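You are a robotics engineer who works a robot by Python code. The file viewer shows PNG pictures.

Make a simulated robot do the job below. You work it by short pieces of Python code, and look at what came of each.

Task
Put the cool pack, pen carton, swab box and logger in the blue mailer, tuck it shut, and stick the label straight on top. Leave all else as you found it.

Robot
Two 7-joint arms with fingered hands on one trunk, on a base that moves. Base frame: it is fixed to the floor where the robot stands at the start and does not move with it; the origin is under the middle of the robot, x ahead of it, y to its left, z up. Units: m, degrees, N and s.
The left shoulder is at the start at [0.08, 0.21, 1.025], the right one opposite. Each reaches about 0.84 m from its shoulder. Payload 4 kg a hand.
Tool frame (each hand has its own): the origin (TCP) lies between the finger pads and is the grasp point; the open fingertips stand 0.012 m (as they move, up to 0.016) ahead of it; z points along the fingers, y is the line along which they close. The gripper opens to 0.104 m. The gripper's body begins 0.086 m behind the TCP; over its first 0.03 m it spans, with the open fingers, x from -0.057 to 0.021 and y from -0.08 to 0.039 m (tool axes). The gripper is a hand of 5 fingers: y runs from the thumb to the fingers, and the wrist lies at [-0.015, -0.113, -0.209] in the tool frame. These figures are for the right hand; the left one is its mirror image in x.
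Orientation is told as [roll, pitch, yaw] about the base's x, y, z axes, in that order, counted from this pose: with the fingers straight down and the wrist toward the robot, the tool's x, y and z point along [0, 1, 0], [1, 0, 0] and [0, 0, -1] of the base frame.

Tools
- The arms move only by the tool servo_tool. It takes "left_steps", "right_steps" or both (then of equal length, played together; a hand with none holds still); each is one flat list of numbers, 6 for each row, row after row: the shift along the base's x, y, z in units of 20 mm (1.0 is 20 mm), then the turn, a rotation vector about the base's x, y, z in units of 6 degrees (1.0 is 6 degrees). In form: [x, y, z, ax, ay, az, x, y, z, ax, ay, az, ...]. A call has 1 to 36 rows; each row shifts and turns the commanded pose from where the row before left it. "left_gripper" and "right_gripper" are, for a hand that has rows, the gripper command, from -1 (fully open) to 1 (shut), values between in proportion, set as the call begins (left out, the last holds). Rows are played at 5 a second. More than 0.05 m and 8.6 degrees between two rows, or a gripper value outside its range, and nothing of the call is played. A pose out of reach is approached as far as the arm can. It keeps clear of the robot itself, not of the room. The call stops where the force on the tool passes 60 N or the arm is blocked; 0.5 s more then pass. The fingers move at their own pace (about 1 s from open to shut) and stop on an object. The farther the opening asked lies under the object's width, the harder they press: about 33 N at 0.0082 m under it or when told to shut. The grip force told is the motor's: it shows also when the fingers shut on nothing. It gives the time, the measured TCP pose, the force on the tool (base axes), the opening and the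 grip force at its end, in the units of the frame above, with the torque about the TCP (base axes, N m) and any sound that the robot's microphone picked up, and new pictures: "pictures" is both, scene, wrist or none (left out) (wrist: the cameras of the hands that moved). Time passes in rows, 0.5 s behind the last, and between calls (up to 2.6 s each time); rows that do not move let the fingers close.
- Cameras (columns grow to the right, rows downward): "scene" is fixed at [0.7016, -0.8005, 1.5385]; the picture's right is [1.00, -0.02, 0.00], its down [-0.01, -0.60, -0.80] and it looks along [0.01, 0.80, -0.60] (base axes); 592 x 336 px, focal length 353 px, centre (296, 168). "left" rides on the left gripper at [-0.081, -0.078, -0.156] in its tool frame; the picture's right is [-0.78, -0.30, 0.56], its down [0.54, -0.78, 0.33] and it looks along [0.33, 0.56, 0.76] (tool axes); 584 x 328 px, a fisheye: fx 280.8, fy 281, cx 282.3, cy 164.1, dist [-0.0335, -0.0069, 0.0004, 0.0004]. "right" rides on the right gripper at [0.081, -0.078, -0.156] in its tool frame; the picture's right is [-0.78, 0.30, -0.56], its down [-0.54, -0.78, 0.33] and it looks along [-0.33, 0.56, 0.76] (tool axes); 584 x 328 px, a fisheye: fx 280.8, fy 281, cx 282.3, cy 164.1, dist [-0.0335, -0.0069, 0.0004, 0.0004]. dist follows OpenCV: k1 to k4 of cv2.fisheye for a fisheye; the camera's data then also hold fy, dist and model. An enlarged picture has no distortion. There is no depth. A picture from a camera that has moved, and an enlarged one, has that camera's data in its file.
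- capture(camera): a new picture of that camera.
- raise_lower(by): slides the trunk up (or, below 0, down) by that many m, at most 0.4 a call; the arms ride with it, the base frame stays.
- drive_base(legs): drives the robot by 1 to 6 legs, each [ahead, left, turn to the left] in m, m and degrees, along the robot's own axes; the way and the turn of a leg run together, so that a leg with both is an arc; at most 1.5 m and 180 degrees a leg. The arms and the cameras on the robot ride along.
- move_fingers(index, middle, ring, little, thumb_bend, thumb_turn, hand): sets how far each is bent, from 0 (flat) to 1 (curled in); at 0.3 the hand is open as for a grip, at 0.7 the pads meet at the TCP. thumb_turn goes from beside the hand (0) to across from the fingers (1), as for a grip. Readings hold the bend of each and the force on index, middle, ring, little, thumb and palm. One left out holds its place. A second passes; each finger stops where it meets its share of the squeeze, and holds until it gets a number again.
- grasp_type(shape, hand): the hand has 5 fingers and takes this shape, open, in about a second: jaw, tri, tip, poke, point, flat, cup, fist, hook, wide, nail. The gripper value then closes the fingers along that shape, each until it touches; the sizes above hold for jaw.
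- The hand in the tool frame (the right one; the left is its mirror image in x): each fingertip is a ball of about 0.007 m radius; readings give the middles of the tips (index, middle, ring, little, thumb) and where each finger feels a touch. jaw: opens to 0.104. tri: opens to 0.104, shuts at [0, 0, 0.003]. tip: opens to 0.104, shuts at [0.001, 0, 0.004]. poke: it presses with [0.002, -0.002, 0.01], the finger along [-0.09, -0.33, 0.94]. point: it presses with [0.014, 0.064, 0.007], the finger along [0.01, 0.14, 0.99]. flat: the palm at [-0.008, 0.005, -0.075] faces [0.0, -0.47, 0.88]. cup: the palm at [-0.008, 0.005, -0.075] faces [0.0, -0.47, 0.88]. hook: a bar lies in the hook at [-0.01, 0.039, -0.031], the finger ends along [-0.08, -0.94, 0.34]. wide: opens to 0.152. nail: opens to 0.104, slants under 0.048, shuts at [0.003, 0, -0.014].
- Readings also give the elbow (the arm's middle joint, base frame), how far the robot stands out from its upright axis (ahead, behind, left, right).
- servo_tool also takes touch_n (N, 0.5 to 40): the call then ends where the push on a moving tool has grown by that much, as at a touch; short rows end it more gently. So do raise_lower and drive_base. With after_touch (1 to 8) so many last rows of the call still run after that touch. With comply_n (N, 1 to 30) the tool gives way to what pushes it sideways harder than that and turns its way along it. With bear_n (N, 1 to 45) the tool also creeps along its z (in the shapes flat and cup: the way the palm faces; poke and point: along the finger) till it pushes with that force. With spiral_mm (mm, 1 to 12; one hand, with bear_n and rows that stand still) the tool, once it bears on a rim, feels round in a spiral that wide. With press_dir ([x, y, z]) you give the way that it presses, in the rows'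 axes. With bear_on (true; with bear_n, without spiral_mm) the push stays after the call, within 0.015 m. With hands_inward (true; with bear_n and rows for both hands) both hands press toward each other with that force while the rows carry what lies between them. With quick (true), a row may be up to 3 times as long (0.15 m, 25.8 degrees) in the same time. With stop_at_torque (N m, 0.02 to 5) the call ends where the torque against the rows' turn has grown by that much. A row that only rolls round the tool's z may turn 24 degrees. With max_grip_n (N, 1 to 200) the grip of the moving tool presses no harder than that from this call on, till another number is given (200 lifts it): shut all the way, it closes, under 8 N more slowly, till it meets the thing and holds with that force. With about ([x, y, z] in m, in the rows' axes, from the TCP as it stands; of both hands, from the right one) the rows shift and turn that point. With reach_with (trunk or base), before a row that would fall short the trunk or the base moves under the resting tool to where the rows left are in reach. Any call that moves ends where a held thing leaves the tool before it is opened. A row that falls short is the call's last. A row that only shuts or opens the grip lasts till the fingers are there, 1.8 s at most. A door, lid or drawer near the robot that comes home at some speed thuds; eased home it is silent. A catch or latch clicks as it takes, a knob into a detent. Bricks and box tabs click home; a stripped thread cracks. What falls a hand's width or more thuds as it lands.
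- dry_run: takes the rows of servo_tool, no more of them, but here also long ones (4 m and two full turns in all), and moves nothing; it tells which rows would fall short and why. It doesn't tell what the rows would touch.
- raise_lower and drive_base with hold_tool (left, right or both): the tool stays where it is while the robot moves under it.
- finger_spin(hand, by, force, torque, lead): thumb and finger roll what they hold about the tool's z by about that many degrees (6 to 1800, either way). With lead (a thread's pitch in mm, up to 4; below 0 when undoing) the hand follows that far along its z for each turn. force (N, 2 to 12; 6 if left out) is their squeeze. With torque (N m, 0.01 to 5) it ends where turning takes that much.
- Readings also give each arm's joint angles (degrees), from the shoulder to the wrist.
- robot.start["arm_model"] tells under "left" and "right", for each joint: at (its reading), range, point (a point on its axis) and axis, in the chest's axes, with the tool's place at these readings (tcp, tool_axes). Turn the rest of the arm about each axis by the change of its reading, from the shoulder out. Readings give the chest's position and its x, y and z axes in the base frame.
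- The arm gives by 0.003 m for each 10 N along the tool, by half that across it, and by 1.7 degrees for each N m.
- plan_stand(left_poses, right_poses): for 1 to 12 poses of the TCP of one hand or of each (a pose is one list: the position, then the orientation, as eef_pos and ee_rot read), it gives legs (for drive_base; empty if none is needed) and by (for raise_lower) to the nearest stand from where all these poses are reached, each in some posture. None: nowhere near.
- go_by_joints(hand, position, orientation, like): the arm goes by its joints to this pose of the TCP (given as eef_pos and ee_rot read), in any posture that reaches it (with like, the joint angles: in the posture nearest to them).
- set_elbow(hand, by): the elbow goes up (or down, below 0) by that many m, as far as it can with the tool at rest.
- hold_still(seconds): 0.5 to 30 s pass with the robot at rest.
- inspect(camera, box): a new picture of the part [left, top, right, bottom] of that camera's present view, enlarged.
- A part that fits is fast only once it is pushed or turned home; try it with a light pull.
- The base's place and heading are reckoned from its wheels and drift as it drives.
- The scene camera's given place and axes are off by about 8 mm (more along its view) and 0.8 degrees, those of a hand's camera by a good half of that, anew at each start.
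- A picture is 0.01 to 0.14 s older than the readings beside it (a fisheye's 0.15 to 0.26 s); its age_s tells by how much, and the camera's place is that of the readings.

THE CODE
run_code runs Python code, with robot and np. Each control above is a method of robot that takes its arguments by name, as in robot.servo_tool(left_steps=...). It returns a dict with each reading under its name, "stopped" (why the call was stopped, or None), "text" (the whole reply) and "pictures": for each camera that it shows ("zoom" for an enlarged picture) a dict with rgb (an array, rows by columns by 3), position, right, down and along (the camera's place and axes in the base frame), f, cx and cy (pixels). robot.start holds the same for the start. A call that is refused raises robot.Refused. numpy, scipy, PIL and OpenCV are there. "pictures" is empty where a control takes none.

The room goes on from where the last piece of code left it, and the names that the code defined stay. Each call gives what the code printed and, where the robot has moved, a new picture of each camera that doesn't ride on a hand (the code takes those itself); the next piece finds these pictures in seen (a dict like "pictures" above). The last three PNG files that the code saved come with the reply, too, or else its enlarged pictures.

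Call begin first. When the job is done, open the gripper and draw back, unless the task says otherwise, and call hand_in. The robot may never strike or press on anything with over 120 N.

Request:
begin()

```text
The code runs in /workdir/runs/start0.
time_s: 0.0
left_eef_pos: [0.2974, 0.5105, 1.0248]
left_ee_rot: [0.1, 0.1, 0.0]
left_contact_force: [0.5, 0.4, -0.1]
left_wrist_torque: [0.01, -0.02, 0.01]
left_grip_width: 0.1035
left_grip_force: 0.0
left_shape: jaw
left_bend: [0.3, 0.3, 0.3, 0.3, 0.3, 0.97]
left_finger forces: [0.0, 0.0, 0.0, 0.0, 0.1, 0.0]
left_fingertips: [[-0.0055, 0.0582, 0.0031], [0.0118, 0.0586, 0.0047], [0.0276, 0.0603, 0.0006], [0.0425, 0.0566, -0.0192], [-0.0003, -0.0585, 0.0022]]
left_joint angles: [100.3, 85.5, -34.2, 91.2, 93.2, -109.4, -8.8]
left_elbow: [0.0137, 0.4995, 0.9857]
right_eef_pos: [0.4863, -0.461, 1.019]
right_ee_rot: [0.1, 0.0, 0.0]
right_contact_force: [0.1, -0.3, -0.8]
right_wrist_torque: [-0.01, 0.0, 0.0]
right_grip_width: 0.1035
right_grip_force: 0.0
right_shape: jaw
right_bend: [0.3, 0.3, 0.3, 0.3, 0.3, 0.97]
right_finger forces: [0.0, 0.0, 0.1, 0.0, 0.0, 0.0]
right_fingertips: [[0.0063, 0.0579, 0.003], [-0.0111, 0.0594, 0.0037], [-0.0276, 0.0597, 0.0001], [-0.0429, 0.0572, -0.0197], [-0.0001, -0.0596, 0.0016]]
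right_joint angles: [74.2, 93.4, -48.4, 77.2, 82.2, -94.3, 1.4]
right_elbow: [0.1475, -0.5015, 1.0293]
trunk travel left (down, up): [-0.4, 0.44]
robot x, y, heading: [-0.0035, 0.0018, -0.2]
stands out: [0.562, 0.27, 0.572, 0.557]
chest position: [0.0007, 0.0013, 1.0244]
chest axes: [[1.0, 0.0, -0.0015], [0.0, 1.0, -0.0001], [0.0015, 0.0001, 1.0]]
at 0 s; pictures: scene
```

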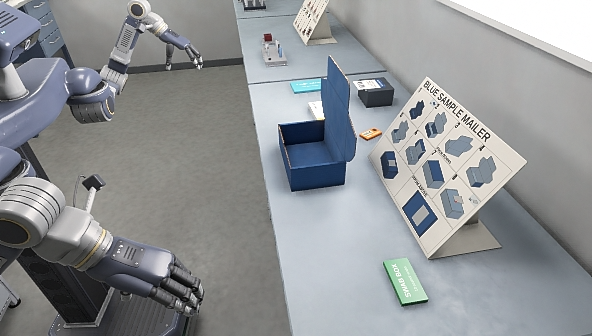

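```python
from PIL import Image
import json
print(robot.start.keys())
print(robot.start['pictures'].keys())
def save(p,name,scale=1):
    im=Image.fromarray(np.asarray(p['rgb']).astype(np.uint8))
    if scale!=1: im=im.resize((int(im.width*scale),int(im.height*scale)),Image.LANCZOS)
    im.save(name)
r=robot.inspect(camera='scene',box=[360,70,540,265]); print(r['text']); save(r['pictures']['zoom'],'a.png')
r=robot.inspect(camera='scene',box=[260,45,410,200]); save(r['pictures']['zoom'],'b.png')
r=robot.inspect(camera='scene',box=[360,240,470,320]); save(r['pictures']['zoom'],'c.png')
print({k:v for k,v in r['pictures']['zoom'].items() if k!='rgb'}, r['pictures']['zoom']['rgb'].shape)
print(robot.start['arm_model'])
```

```text
dict_keys(['stopped', 'text', 'time_s', 'left_eef_pos', 'left_ee_rot', 'left_contact_force', 'left_wrist_torque', 'left_grip_width', 'left_grip_force', 'left_shape', 'left_bend', 'left_finger forces', 'left_fingertips', 'left_joint angles', 'left_elbow', 'right_eef_pos', 'right_ee_rot', 'right_contact_force', 'right_wrist_torque', 'right_grip_width', 'right_grip_force', 'right_shape', 'right_bend', 'right_finger forces', 'right_fingertips', 'right_joint angles', 'right_elbow', 'trunk travel left (down, up)', 'robot x, y, heading', 'stands out', 'chest position', 'chest axes', 'pictures', 'arm_model'])
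dict_keys(['scene', 'right', 'left'])
1.72 times; it has an f, cx and cy of its own
{'position': array([ 0.7016, -0.8005,  1.5385]), 'right': array([ 0.9999, -0.0157,  0.    ]), 'down': array([-0.0095, -0.6048, -0.7964]), 'along': array([ 0.0125,  0.7963, -0.6048]), 'f': 1484.0, 'cx': -203.8, 'cy': -302.4, 'age_s': 0.029} (336, 592, 3)
{'left': {'at': [100.34, 85.5, -34.18, 91.2, 93.2, -109.37, -8.79], 'range': [[-107.0, 107.0], [-66.0, 124.0], [-147.0, 147.0], [2.0, 147.0], [-164.0, 164.0], [-115.0, 115.0], [-172.0, 172.0]], 'point': [[0.0784, 0.2099, 0.0702], [0.0785, 0.2099, 0.0002], [0.0624, 0.2982, -0.0068], [0.014, 0.5008, -0.0399], [0.0696, 0.495, 0.0408], [0.1804, 0.5243, 0.2095], [0.2227, 0.5243, 0.1536]], 'axis': [[-0.0015, -0.0001, 1.0], [0.9838, 0.1794, 0.0015], [0.1787, -0.9807, 0.0786], [0.8226, 0.1051, -0.5588], [-0.5434, -0.144, -0.827], [0.1212, -0.9883, 0.0925], [-0.6035, 0.0006, 0.7974]], 'slides': [False, False, False, False, False, False, False], 'tcp': [0.2943, 0.5092, 0.0005], 'tool_axes': [[0.0007, 1.0, -0.0003], [1.0, -0.0007, 0.0021], [0.0021, -0.0003, -1.0]]}, 'right': {'at': [74.22, 93.4, -48.42, 77.25, 82.18, -94.26, 1.42], 'range': [[-107.0, 107.0], [-66.0, 124.0], [-147.0, 147.0], [2.0, 147.0], [-164.0, 164.0], [-115.0, 115.0], [-172.0, 172.0]], 'point': [[0.0784, -0.2101, 0.0702], [0.0785, -0.2101, 0.0002], [0.1029, -0.2966, 0.0056], [0.1457, -0.5031, 0.0048], [0.2156, -0.4811, 0.07], [0.3687, -0.4764, 0.2047], [0.4109, -0.4764, 0.1488]], 'axis': [[0.0015, 0.0001, -1.0], [-0.9623, -0.2719, -0.0015], [0.2713, -0.9606, 0.0596], [-0.6519, -0.1379, 0.7457], [0.7506, 0.0232, 0.6604], [0.0186, -0.9997, 0.0139], [0.603, 0.0002, -0.7977]], 'slides': [False, False, False, False, False, False, False], 'tcp': [0.4825, -0.4613, -0.0044], 'tool_axes':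 [[0.0012, 1.0, 0.0011], [1.0, -0.0012, 0.0015], [0.0015, 0.0011, -1.0]]}}
at 0 s; pictures: a.png, b.png, c.png
```

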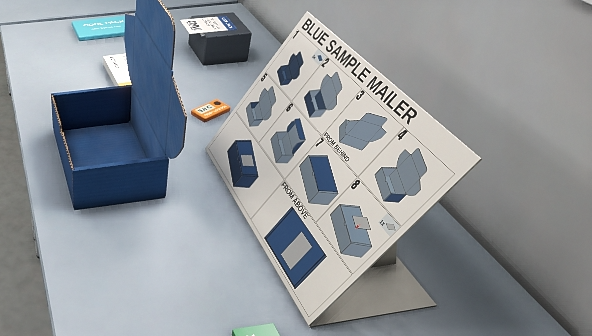

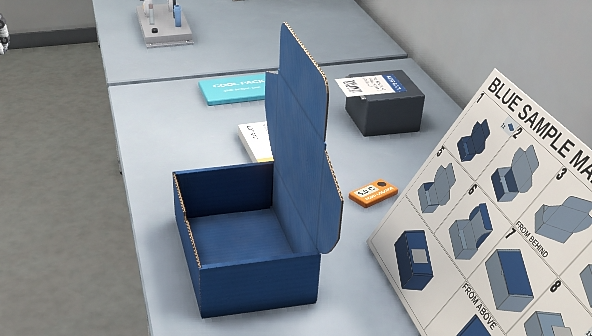

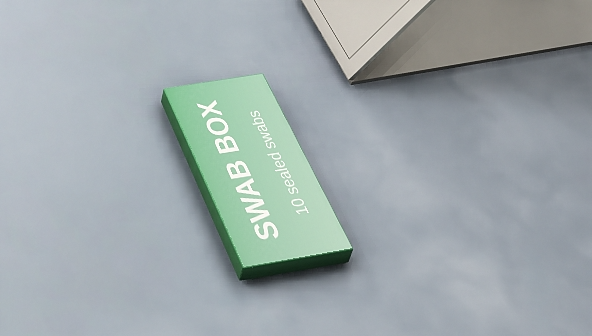

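```python
def z(cam,box,name,scale=2):
    r=robot.inspect(camera=cam,box=box); p=r['pictures']['zoom']; save(p,name,scale); return p
z('scene',[385,85,480,155],'a.png')
z('scene',[375,130,470,200],'b.png')
z('scene',[400,140,510,235],'c.png')
```

```text
at 0 s; pictures: a.png, b.png, c.png
```

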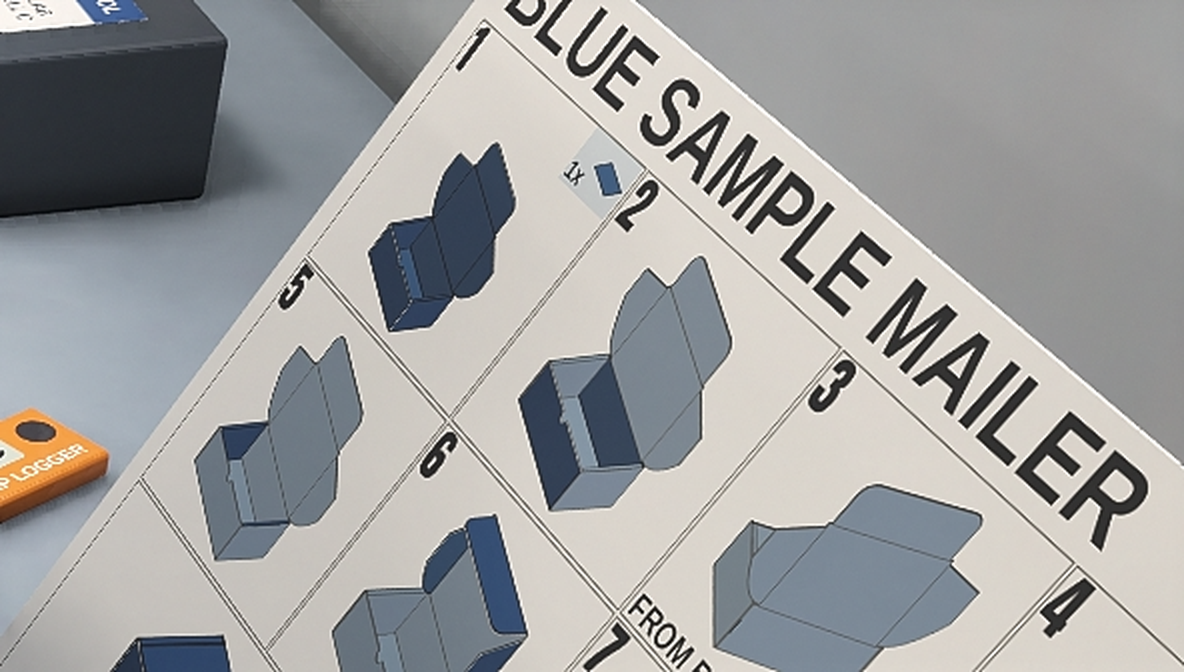

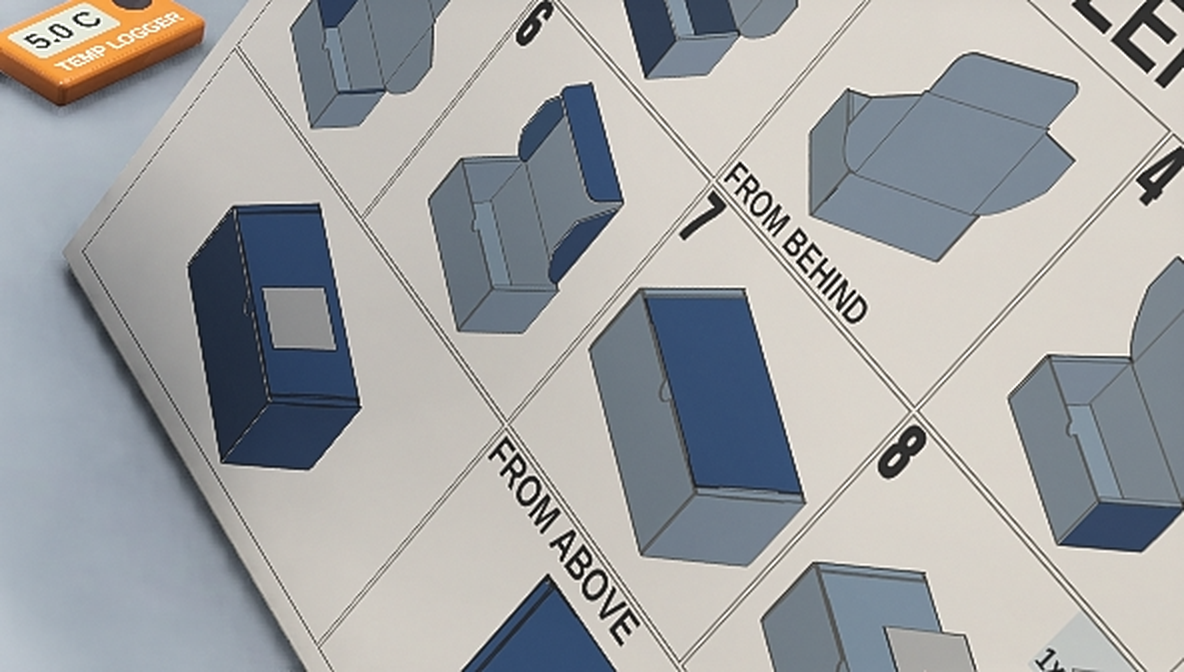

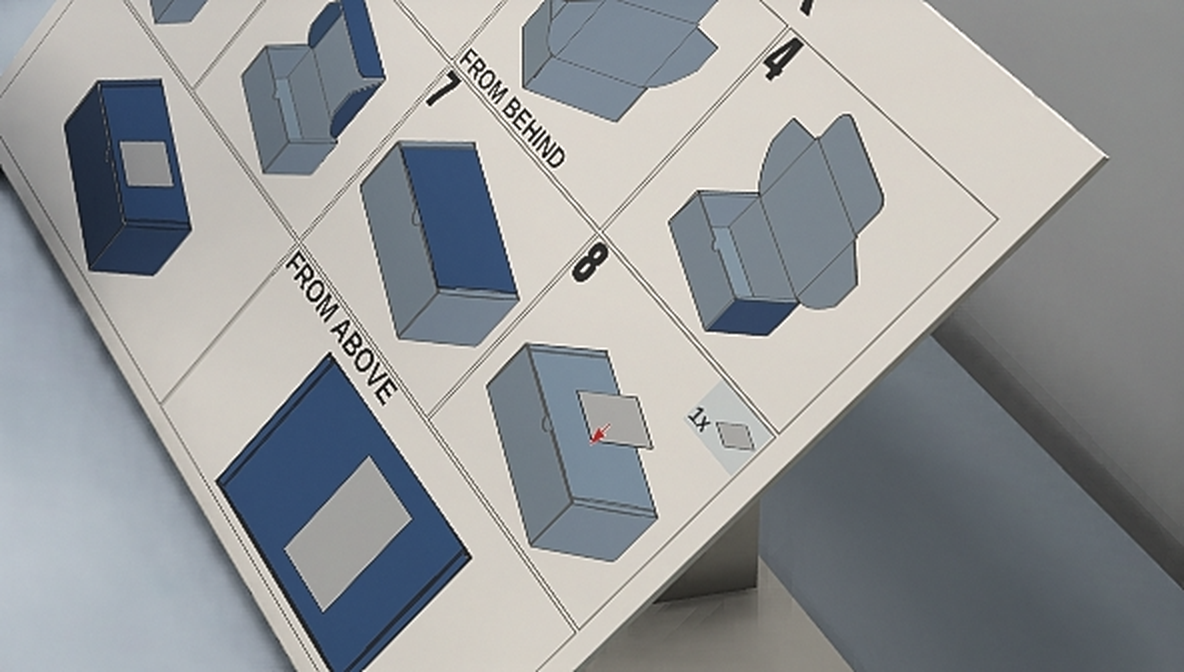

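```python
save(robot.start['pictures']['left'],'a.png',2);save(robot.start['pictures']['right'],'b.png',2)
z('scene',[335,65,415,115],'c.png')
for c in ['left','right']: print({k:v for k,v in robot.start['pictures'][c].items() if k!='rgb'})
```

```text
{'position': array([0.2202, 0.429 , 1.1795]), 'right': array([-0.2974, -0.7762, -0.5561]), 'down': array([-0.7771,  0.5352, -0.3315]), 'along': array([ 0.5548,  0.3335, -0.7622]), 'f': 280.8, 'cx': 282.3, 'cy': 164.1, 'fy': 281.0, 'dist': array([-0.0335, -0.0069,  0.0004,  0.0004]), 'model': 'fisheye', 'age_s': 0.178}
{'position': array([ 0.4092, -0.3796,  1.1752]), 'right': array([ 0.2955, -0.7782,  0.5542]), 'down': array([-0.7781, -0.5327, -0.333 ]), 'along': array([ 0.5543, -0.3329, -0.7629]), 'f': 280.8, 'cx': 282.3, 'cy': 164.1, 'fy': 281.0, 'dist': array([-0.0335, -0.0069,  0.0004,  0.0004]), 'model': 'fisheye', 'age_s': 0.23}
at 0 s; pictures: a.png, b.png, c.png
```

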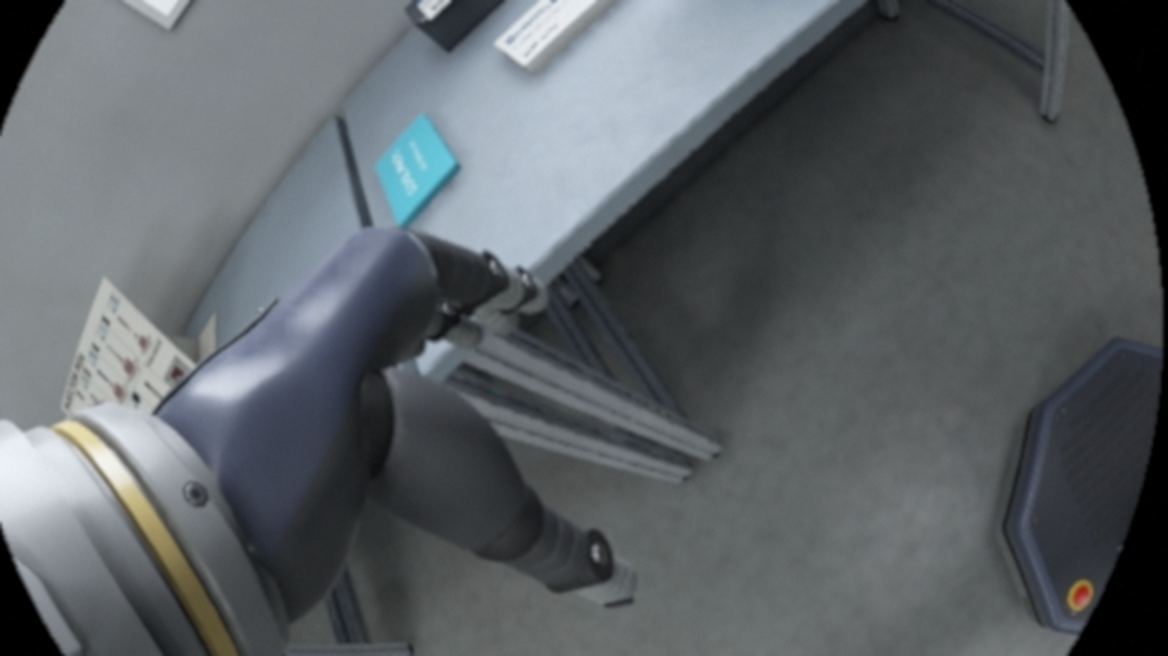

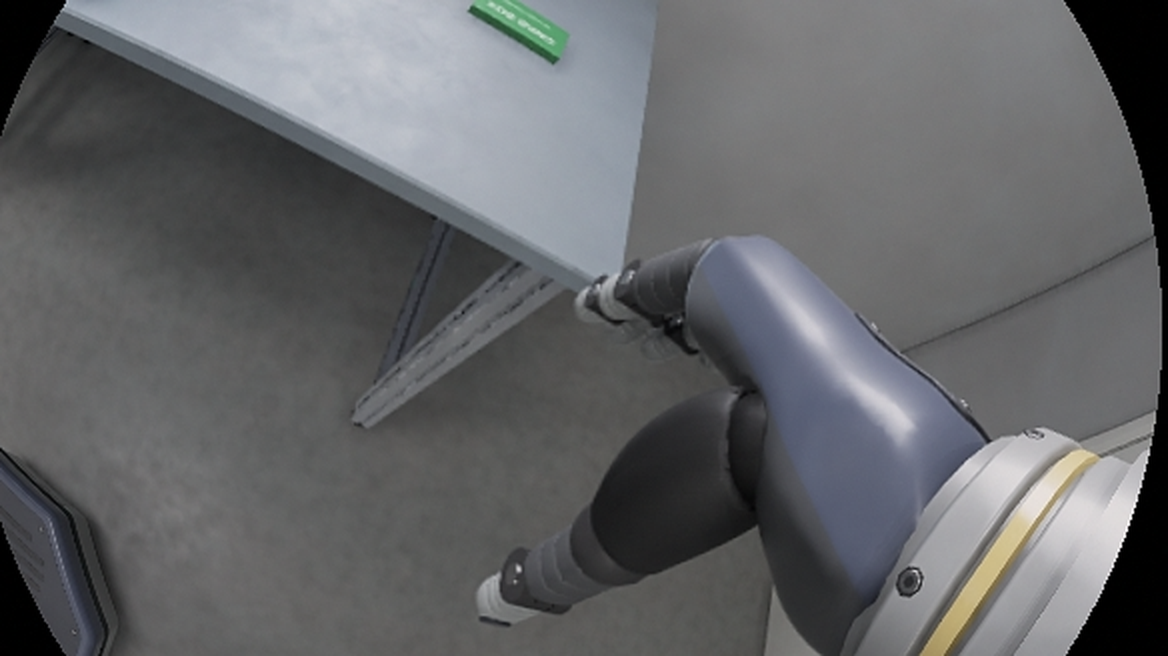

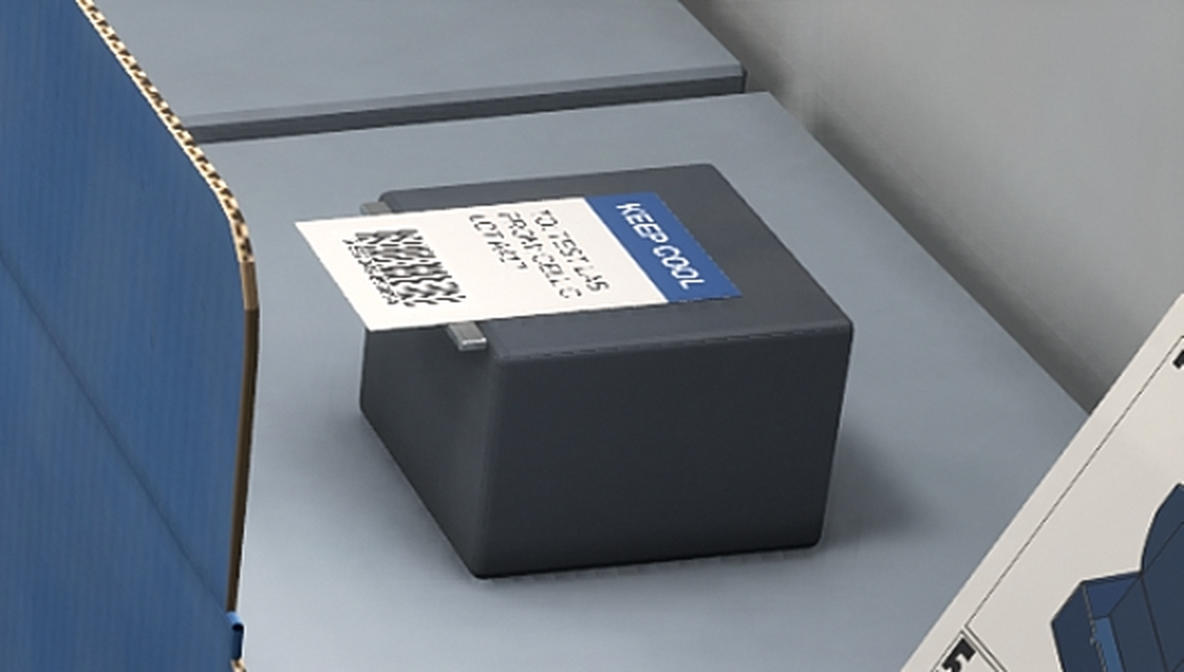

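```python
import cv2
from scipy.spatial.transform import Rotation as Rot
np.set_printoptions(precision=4,suppress=True,linewidth=150)
def ray(p,u,v):
    if p.get('model')=='fisheye':
        K=np.array([[p['f'],0,p['cx']],[0,p['fy'],p['cy']],[0,0,1.]])
        xd=(u-p['cx'])/p['f']; yd=(v-p['cy'])/p['fy']; td=np.hypot(xd,yd); k=p['dist']; t=td
        for _ in range(20):
            t=td/(1+k[0]*t**2+k[1]*t**4+k[2]*t**6+k[3]*t**8)
        s=np.sin(t)/max(td,1e-9); d=np.array([xd*s,yd*s,np.cos(t)])
    else:
        d=np.array([(u-p['cx'])/p['f'],(v-p['cy'])/p.get('fy',p['f']),1.])
    d=d[0]*np.array(p['right'])+d[1]*np.array(p['down'])+d[2]*np.array(p['along'])
    return np.array(p['position'],float),d/np.linalg.norm(d)
def proj(p,X):
    X=np.atleast_2d(X)-np.array(p['position'])
    x=X@np.array(p['right']);y=X@np.array(p['down']);zz=X@np.array(p['along'])
    if p.get('model')=='fisheye':
        r=np.hypot(x,y);t=np.arctan2(r,zz);k=p['dist'];td=t*(1+k[0]*t**2+k[1]*t**4+k[2]*t**6+k[3]*t**8)
        return np.stack([p['cx']+p['f']*td*x/r,p['cy']+p['fy']*td*y/r],1)
    return np.stack([p['cx']+p['f']*x/zz,p['cy']+p.get('fy',p['f'])*y/zz],1)
def onz(p,u,v,h,s=1):
    if s!=1: u=(u+.5)/s-.5; v=(v+.5)/s-.5
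    o,d=ray(p,u,v); return o+d*(h-o[2])/d[2]
def tri(*obs):
    A=np.zeros((3,3));b=np.zeros(3);rs=[]
    for ob in obs:
        p,u,v=ob[:3]; s=ob[3] if len(ob)>3 else 1
        if s!=1: u=(u+.5)/s-.5; v=(v+.5)/s-.5
        o,d=ray(p,u,v);M=np.eye(3)-np.outer(d,d);A+=M;b+=M@o;rs.append((o,M))
    X=np.linalg.solve(A,b); return X,np.array([np.linalg.norm(M@(X-o)) for o,M in rs])
L0=robot.start['pictures']['left'];R0=robot.start['pictures']['right'];S0=robot.start['pictures']['scene']
pc=z('scene',[360,240,470,320],'c.png',1)
pb=z('scene',[260,45,410,200],'b.png',2)
print('swab',tri((pc,163,90),(R0,472,3,2)), tri((pc,241,268),(R0,556,53,2)), tri((pc,352,249),(R0,568,35,2)))
print('cool',tri((pb,199,81),(L0,402,220,2)), tri((pb,208,102),(L0,459,165,2)))
```

```text
swab (array([ 0.91  , -0.2881,  0.8654]), array([0.0081, 0.0081])) (array([ 0.9271, -0.3921,  0.8629]), array([0.0059, 0.0059])) (array([ 0.9831, -0.3872,  0.8621]), array([0.0105, 0.0105]))
cool (array([0.6968, 0.704 , 0.8746]), array([0.0068, 0.0068])) (array([0.7142, 0.6187, 0.867 ]), array([0.007, 0.007]))
at 0 s; pictures: c.png, b.png
```

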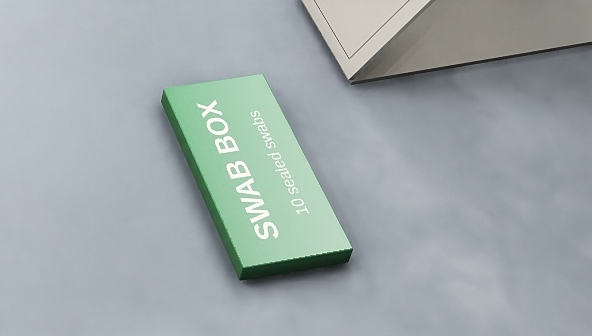

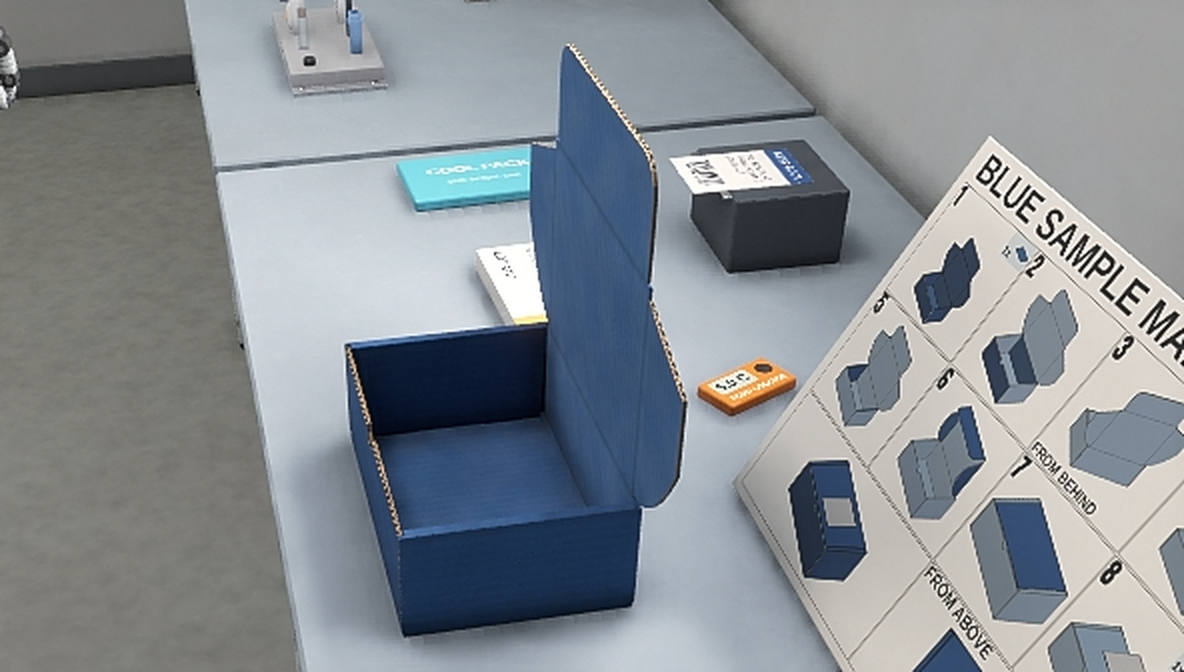

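```python
H=0.85
for n,(u,v),h in [('box FR bottom',(404,635),H),('box BR bottom',(633,605),H),('box BL inner bottom',(543,416),H+.003),('edge',(298,660),H),('edge2',(218,175),H),('logger',(748,381),H+.012),('disp FR',(727,272),H),('disp BR',(838,263),H),('board corner',(736,490),H),('pen',(477,250),H+.02),('far corner',(822,117),H)]:
    print(n,onz(pb,u,v,h,2))
for h in [0.92,0.93,0.94,0.95]:
    print(h,[onz(pb,u,v,h,2) for u,v in [(400,537),(641,507),(347,347),(548,324)]])
print(onz(S0,428,259,H),onz(S0,501,248,H))
for u,v in [(497,42),(530,68)]: print('pen L',onz(L0,u,v,H+.02,2))
for u,v in [(424,115), (459,165), (402,222), (376,165)]: print('cool',onz(L0,u,v,H+.015,2))
```

```text
box FR bottom [ 0.7007 -0.0083  0.85  ]
box BR bottom [0.8612 0.0212 0.85  ]
box BL inner bottom [0.8166 0.2607 0.853 ]
edge [ 0.6295 -0.0327  0.85  ]
edge2 [0.5051 0.7466 0.85  ]
logger [0.9916 0.2981 0.862 ]
disp FR [1.0133 0.5163 0.85  ]
disp BR [1.124  0.5331 0.85  ]
board corner [0.958 0.158 0.85 ]
pen [0.7735 0.5264 0.87  ]
far corner [1.1897 0.8964 0.85  ]
0.92 [array([0.6987, 0.0105, 0.92  ]), array([0.8634, 0.0417, 0.92  ]), array([0.6574, 0.2602, 0.92  ]), array([0.8202, 0.2946, 0.92  ])]
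0.93 [array([ 0.6987, -0.0027,  0.93  ]), array([0.8608, 0.028 , 0.93  ]), array([0.6581, 0.2431, 0.93  ]), array([0.8183, 0.2769, 0.93  ])]
0.94 [array([ 0.6988, -0.0158,  0.94  ]), array([0.8582, 0.0144, 0.94  ]), array([0.6588, 0.2259, 0.94  ]), array([0.8164, 0.2592, 0.94  ])]
0.95 [array([ 0.6988, -0.0289,  0.95  ]), array([0.8556, 0.0008, 0.95  ]), array([0.6596, 0.2088, 0.95  ]), array([0.8144, 0.2415, 0.95  ])]
[ 1.0277 -0.261   0.85  ] [ 1.2195 -0.2303  0.85  ]
pen L [0.8649 0.5121 0.87  ]
pen L [0.7583 0.4934 0.87  ]
cool [0.8549 0.6442 0.865 ]
cool [0.7056 0.6138 0.865 ]
cool [0.6972 0.7053 0.865 ]
cool [0.8467 0.7379 0.865 ]
at 0 s; pictures: none, as the robot has not moved
```

```python
RB=np.array([[0,1,0],[1,0,0],[0,0,-1.]]).T
def eul2R(e): return Rot.from_euler('xyz',e,degrees=True).as_matrix()@RB
def R2eul(R): return Rot.from_matrix(R@RB.T).as_euler('xyz',degrees=True)
st={}
def upd(r):
    global st
    st.update({k:v for k,v in r.items() if k not in('pictures',)})
    return r
upd(robot.start)
def pose(h): return np.array(st[h+'_eef_pos'],float),eul2R(st[h+'_ee_rot'])
r=upd(robot.raise_lower(by=0.25)); print(r['text'])
r=upd(robot.drive_base(legs=[[0.2,0.035,9.7]])); print(r['text'])
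pl=robot.capture(camera='left')['pictures']['left'];pr=robot.capture(camera='right')['pictures']['right']
save(pl,'a.png',2);save(pr,'b.png',2)
```

```text
time_s: 3.7
left_eef_pos: [0.2974, 0.5108, 1.2731]
left_ee_rot: [0.1, 0.1, 0.0]
left_contact_force: [-0.6, -0.7, 0.2]
left_wrist_torque: [0.01, 0.0, 0.0]
left_grip_width: 0.1035
left_grip_force: 0.1
left_shape: jaw
left_bend: [0.3, 0.3, 0.3, 0.3, 0.3, 0.97]
left_finger forces: [0.1, 0.0, 0.0, 0.0, 0.1, 0.1]
left_fingertips: [[-0.0055, 0.0582, 0.0031], [0.0118, 0.0586, 0.0047], [0.0276, 0.0603, 0.0006], [0.0425, 0.0566, -0.0192], [-0.0003, -0.0585, 0.0022]]
left_joint angles: [100.2, 85.6, -34.0, 91.0, 93.2, -109.6, -8.8]
left_elbow: [0.0167, 0.5032, 1.2326]
right_eef_pos: [0.486, -0.4598, 1.2688]
right_ee_rot: [0.0, 0.1, 0.0]
right_contact_force: [-0.1, 0.2, 1.6]
right_wrist_torque: [0.0, -0.01, 0.01]
right_grip_width: 0.1035
right_grip_force: 0.1
right_shape: jaw
right_bend: [0.3, 0.3, 0.3, 0.3, 0.3, 0.97]
right_finger forces: [0.0, 0.0, 0.0, 0.0, 0.0, 0.1]
right_fingertips: [[0.0063, 0.0579, 0.003], [-0.0111, 0.0594, 0.0037], [-0.0276, 0.0597, 0.0001], [-0.0429, 0.0572, -0.0197], [-0.0001, -0.0596, 0.0016]]
right_joint angles: [74.2, 93.5, -48.4, 77.2, 82.2, -94.3, 1.4]
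right_elbow: [0.1496, -0.5037, 1.2799]
trunk travel left (down, up): [-0.65, 0.19]
robot x, y, heading: [-0.0035, 0.0018, -0.2]
stands out: [0.562, 0.27, 0.572, 0.557]
chest position: [0.002, -0.0001, 1.2745]
chest axes: [[1.0, 0.0, -0.0016], [0.0, 1.0, -0.0001], [0.0016, 0.0001, 1.0]]
time_s: 6.1
left_eef_pos: [0.4034, 0.6047, 1.2747]
left_ee_rot: [0.0, 0.2, 9.7]
left_contact_force: [-0.2, 0.5, 0.0]
left_wrist_torque: [0.02, 0.01, -0.01]
left_grip_width: 0.1035
left_grip_force: 0.1
left_shape: jaw
left_bend: [0.3, 0.3, 0.3, 0.3, 0.3, 0.97]
left_finger forces: [0.1, 0.0, 0.0, 0.0, 0.1, 0.1]
left_fingertips: [[-0.0055, 0.0582, 0.0031], [0.0118, 0.0586, 0.0047], [0.0276, 0.0603, 0.0006], [0.0425, 0.0566, -0.0192], [-0.0003, -0.0585, 0.0022]]
left_joint angles: [100.2, 85.7, -34.0, 91.0, 93.2, -109.6, -8.8]
left_elbow: [0.1255, 0.5497, 1.2341]
right_eef_pos: [0.7513, -0.3209, 1.2683]
right_ee_rot: [0.1, 0.2, 9.6]
right_contact_force: [-0.2, -0.2, -0.4]
right_wrist_torque: [0.01, -0.01, 0.03]
right_grip_width: 0.1034
right_grip_force: 0.1
right_shape: jaw
right_bend: [0.3, 0.3, 0.3, 0.3, 0.3, 0.97]
right_finger forces: [0.1, 0.0, 0.1, 0.0, 0.1, 0.0]
right_fingertips: [[0.0063, 0.0579, 0.003], [-0.0111, 0.0594, 0.0037], [-0.0276, 0.0597, 0.0001], [-0.0429, 0.0572, -0.0197], [-0.0001, -0.0596, 0.0016]]
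right_joint angles: [74.2, 93.5, -48.4, 77.2, 82.3, -94.4, 1.4]
right_elbow: [0.4216, -0.4161, 1.279]
trunk travel left (down, up): [-0.649, 0.191]
robot x, y, heading: [0.1957, 0.0497, 9.8]
stands out: [0.562, 0.27, 0.572, 0.557]
chest position: [0.1965, 0.0523, 1.2742]
chest axes: [[0.9858, 0.1682, -0.0021], [-0.1682, 0.9858, -0.0003], [0.002, 0.0006, 1.0]]
at 6 s; pictures: scene, a.png, b.png
```

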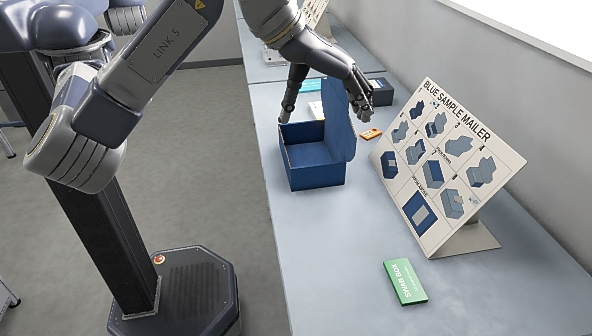

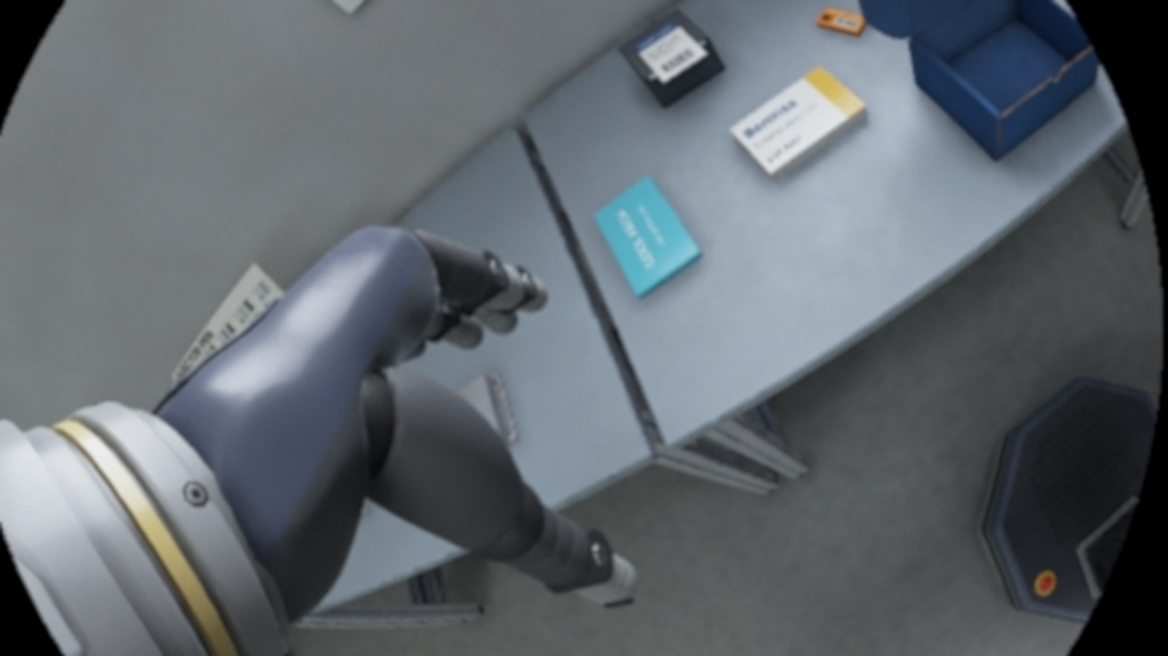

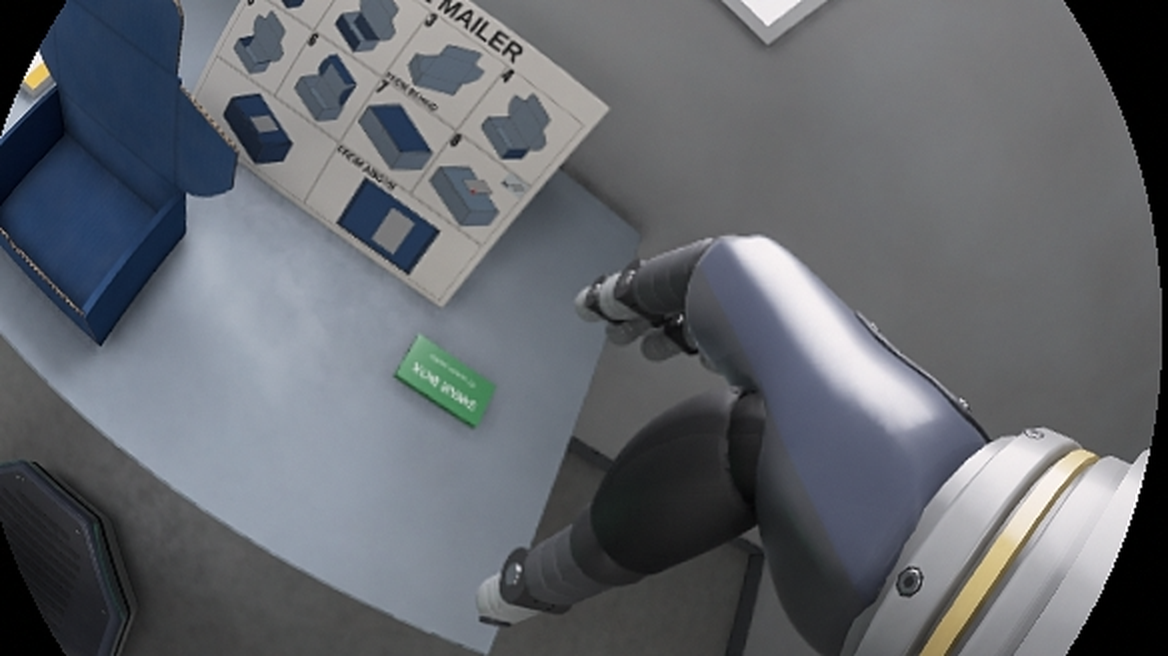

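```python
TH=9.7
def Rz(a): return Rot.from_euler('z',a,degrees=True).as_matrix()
def Ry(a): return Rot.from_euler('y',a,degrees=True).as_matrix()
def Rx(a): return Rot.from_euler('x',a,degrees=True).as_matrix()
def T2B(p): return Rz(TH)@np.array(p,float)
def B2T(p): return Rz(-TH)@np.array(p,float)
def poseT(h):
    p,R=pose(h); return B2T(p),Rz(-TH)@R
def rows_for(p0,R0,wps,step=0.02,astep=6,ns=None):
    rows=[];cnt=[]
    for i,(p,R) in enumerate(wps):
        d=np.array(p)-p0; rv=Rot.from_matrix(R@R0.T).as_rotvec(degrees=True)
        n=max(1,int(np.ceil(max(np.linalg.norm(d)/step,np.linalg.norm(rv)/astep)-1e-6))) if ns is None else ns[i]
        rows+= [np.r_[T2B(d)/n/0.02,T2B(rv)/n/6]]*n; cnt.append(n)
        p0,R0=np.array(p,float),R
    return rows,cnt
def brief(r,hs=('left','right')):
    for h in hs:
        p,R=poseT(h)
        print(h[0].upper(),'pT',p,'eT',np.round(R2eul(R),1),'F',np.round(B2T(st[h+'_contact_force']),1),'Tq',np.round(B2T(st[h+'_wrist_torque']),2),'w',st[h+'_grip_width'],'gf',st[h+'_grip_force'],'ff',st[h+'_finger forces'])
    if r is not None:
        if r.get('stopped'): print('STOPPED:',r['stopped'])
        known=('time_s','left_','right_','trunk travel','robot x','stands out','chest')
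        ex=[l for l in r['text'].split('\n') if not l.startswith(known)]
        if ex: print('  >>',' | '.join(ex))
def norm_wps(h,wps):
    p0,R0=poseT(h);out=[]
    for p,R in wps:
        p=p0 if p is None else np.array(p,float)
        R=R0 if R is None else (np.array(R) if np.shape(R)==(3,3) else eul2R(R))
        out.append((p,R));p0,R0=p,R
    return out
def path(h,wps,step=0.025,astep=6,grip=None,hold=0,quiet=False,**kw):
    wps=norm_wps(h,wps);p0,R0=poseT(h)
    rows,_=rows_for(p0,R0,wps,step,astep); rows+=[np.zeros(6)]*hold
    for i in range(0,len(rows),36):
        a={h+'_steps':[float(x) for x in np.concatenate(rows[i:i+36])]}
        if grip is not None: a[h+'_gripper']=float(grip)
        r=upd(robot.servo_tool(**a,**kw))
        if r.get('stopped'): break
    if not quiet or r.get('stopped'): brief(r,(h,))
    return r
def mv(h,p=None,R=None,**kw): return path(h,[(p,R)],**kw)
def rel(h,d,**kw): return mv(h,poseT(h)[0]+np.array(d),None,**kw)
def dry(h,wps):
    wps=norm_wps(h,wps);p0,R0=poseT(h)
    rows,_=rows_for(p0,R0,wps,ns=[1]*len(wps))
    r=robot.dry_run(**{h+'_steps':[float(x) for x in np.concatenate(rows)]}); print(r['text']); return r
def cap(c,name=None,s=2):
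    p=robot.capture(camera=c)['pictures'][c]
    if name: save(p,name,s)
    return p
def onzT(p,u,v,h,s=2): return B2T(onz(p,u,v,h,s))
def triT(*o):
    X,e=tri(*o); return B2T(X),e
def projT(p,X,s=2): return (proj(p,np.atleast_2d(X)@Rz(TH).T)+.5)*s-.5
brief(None)
pl1,pr1=pl,pr
z('right',[90,0,310,160],'a.png'); z('right',[0,0,150,180],'b.png'); z('left',[290,0,450,150],'c.png')
```

```text
L pT [0.4995 0.5281 1.2747] eT [ 0.   0.2 -0. ] F [-0.1  0.5  0. ] Tq [ 0.02  0.01 -0.01] w 0.1035 gf 0.1 ff [0.1, 0.0, 0.0, 0.0, 0.1, 0.1]
R pT [ 0.6865 -0.4429  1.2683] eT [ 0.1  0.2 -0.1] F [-0.2 -0.2 -0.4] Tq [ 0.01 -0.01  0.03] w 0.1034 gf 0.1 ff [0.1, 0.0, 0.1, 0.0, 0.1, 0.0]
at 6 s; pictures: a.png, b.png, c.png
```

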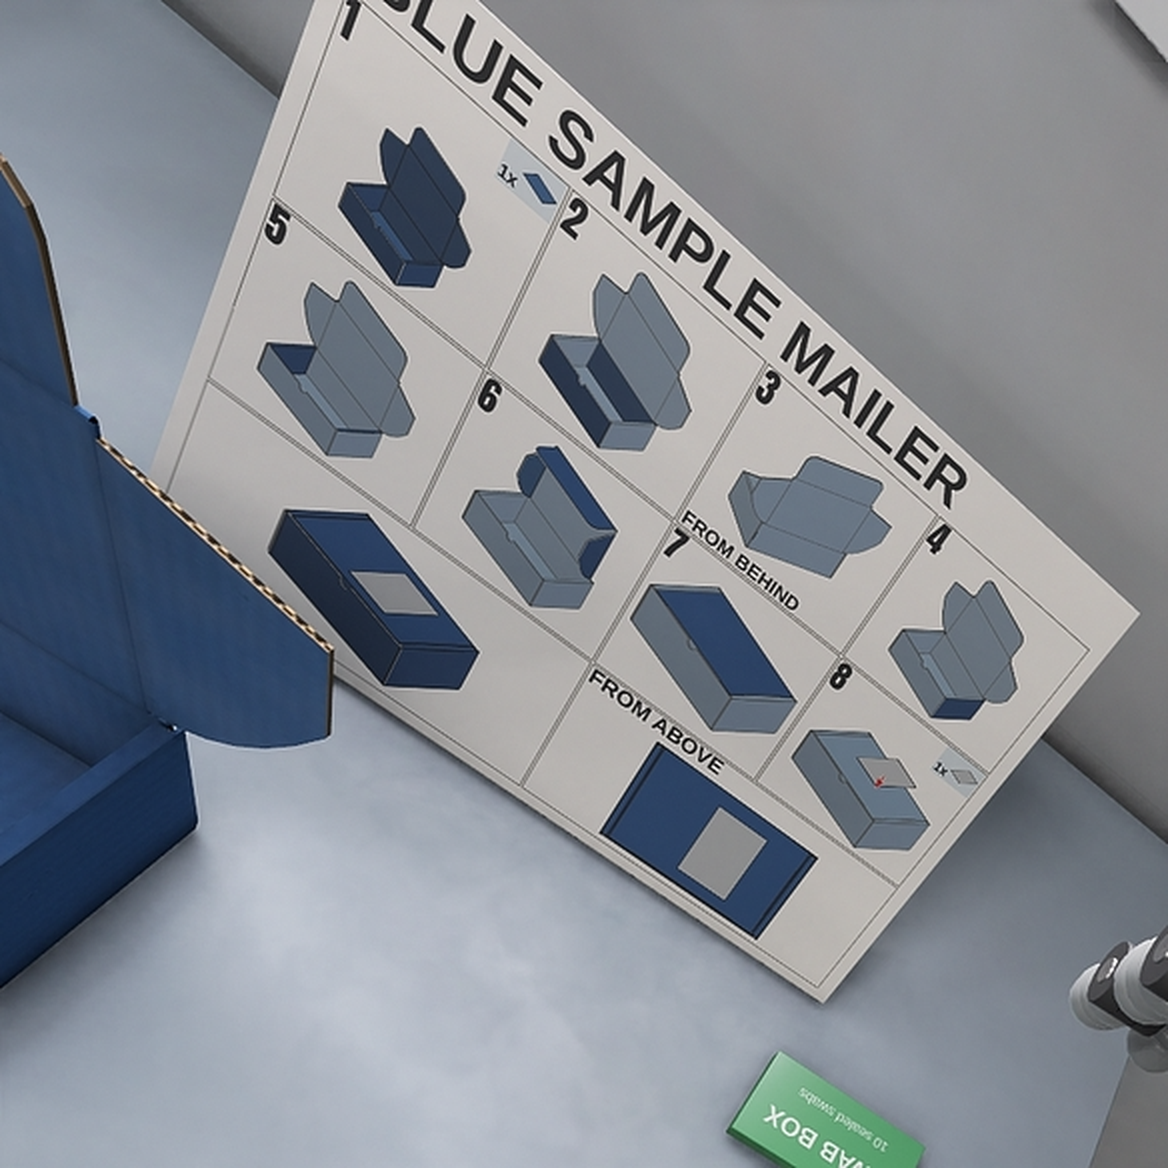

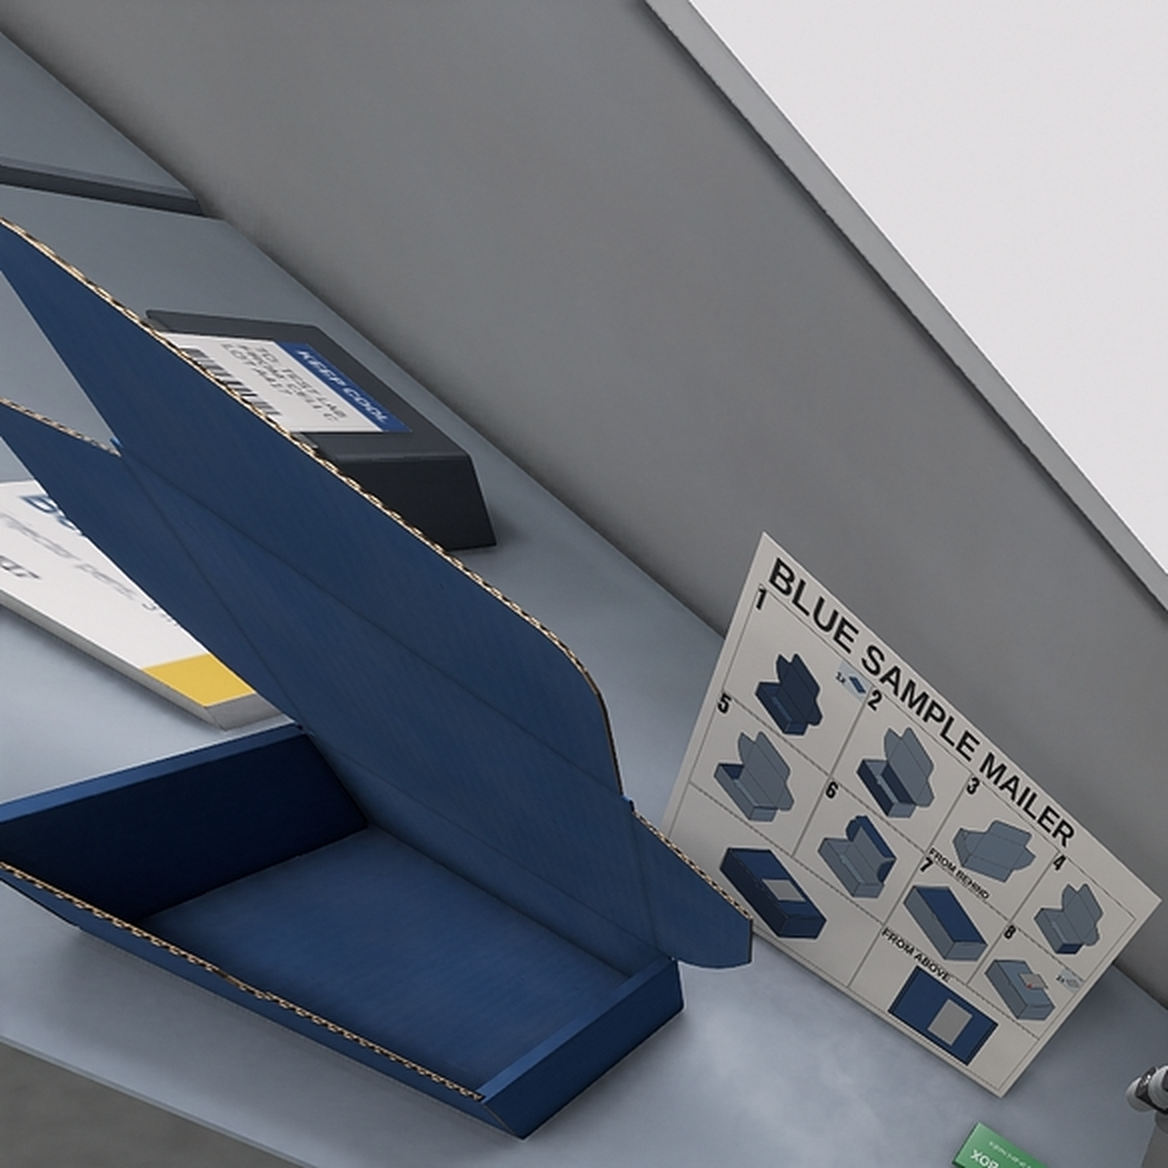

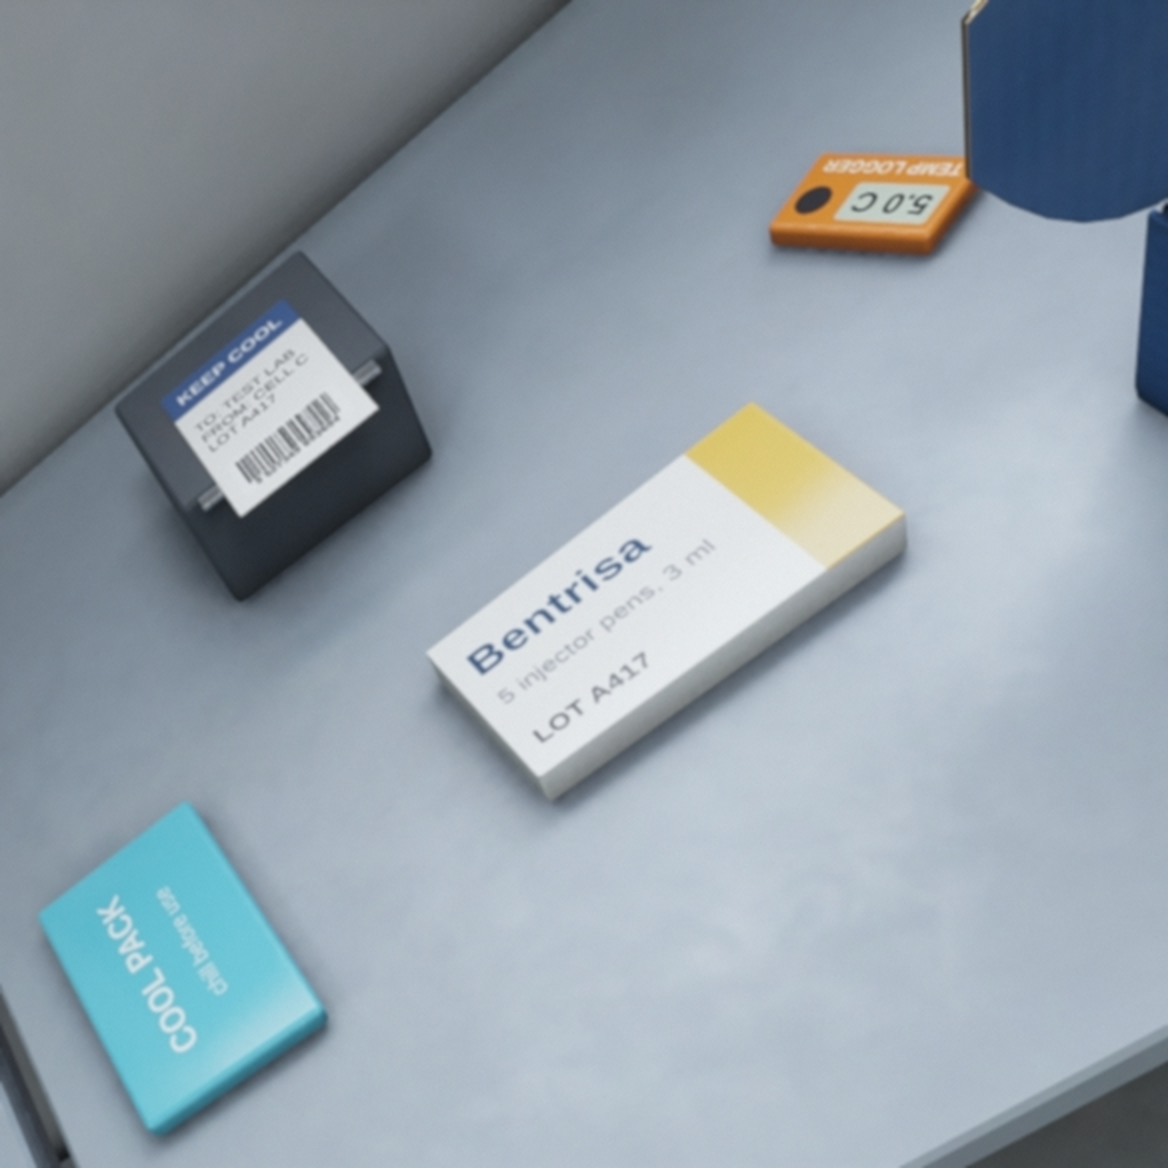

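```python
r=upd(robot.drive_base(legs=[[0.12,0,0]])); brief(r); print(st['robot x, y, heading'])
views=[]
def zoomat(c,X,half,name=None,s=2):
    # enlarged picture centred on table-frame point X
    p=cap(c); u,v=proj(p,T2B(X))[0]
    W,Hh=(592,336) if c=='scene' else (584,328)
    hw=half*(592/336 if c=='scene' else 1)
    box=[max(0,u-hw),max(0,v-half),min(W,u+hw),min(Hh,v+half)]
    q=robot.inspect(camera=c,box=[int(round(b)) for b in box])['pictures']['zoom']
    q['cam']=c
    if c!='scene': q['tp'],q['tR']=pose(c); q['raw']={k:v for k,v in p.items() if k!='rgb'}
    if name: save(q,name,s)
    return q
mv('right',[0.62,-0.22,1.25],[0,0,25])
mv('left',[0.64,0.26,1.25],[0,0,-25])
cap('left','a.png');cap('right','b.png')
```

```text
L pT [0.6158 0.5276 1.2742] eT [ 0.   0.2 -0. ] F [0.  0.1 0.7] Tq [-0.01  0.01  0.  ] w 0.1038 gf 0.2 ff [0.0, 0.1, 0.1, 0.1, 0.0, 0.0]
R pT [ 0.8074 -0.4422  1.2689] eT [0.  0.3 0.1] F [-0.   0.5 -0.3] Tq [-0.02  0.01 -0.01] w 0.1034 gf 0.1 ff [0.1, 0.1, 0.0, 0.0, 0.1, 0.1]
[0.3122, 0.0721, 9.8]
R pT [ 0.6179 -0.2202  1.2503] eT [ 0.2 -0.1 24.9] F [-0.5 -0.  -0.9] Tq [-0.01 -0.02  0.  ] w 0.1034 gf 0.1 ff [0.1, 0.1, 0.1, 0.0, 0.0, 0.1]
  >> right joints allow a turn about the tool's z of: [20.0, -100.0]
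L pT [0.6404 0.2589 1.2532] eT [  0.1  -0.1 -25. ] F [ 0.5 -0.7  0.6] Tq [-0.02 -0.01  0.02] w 0.1038 gf 0.0 ff [0.0, 0.0, 0.0, 0.1, 0.0, 0.0]
  >> left joints allow a turn about the tool's z of: [100.0, -20.0]
at 15 s; pictures: scene, a.png, b.png
```

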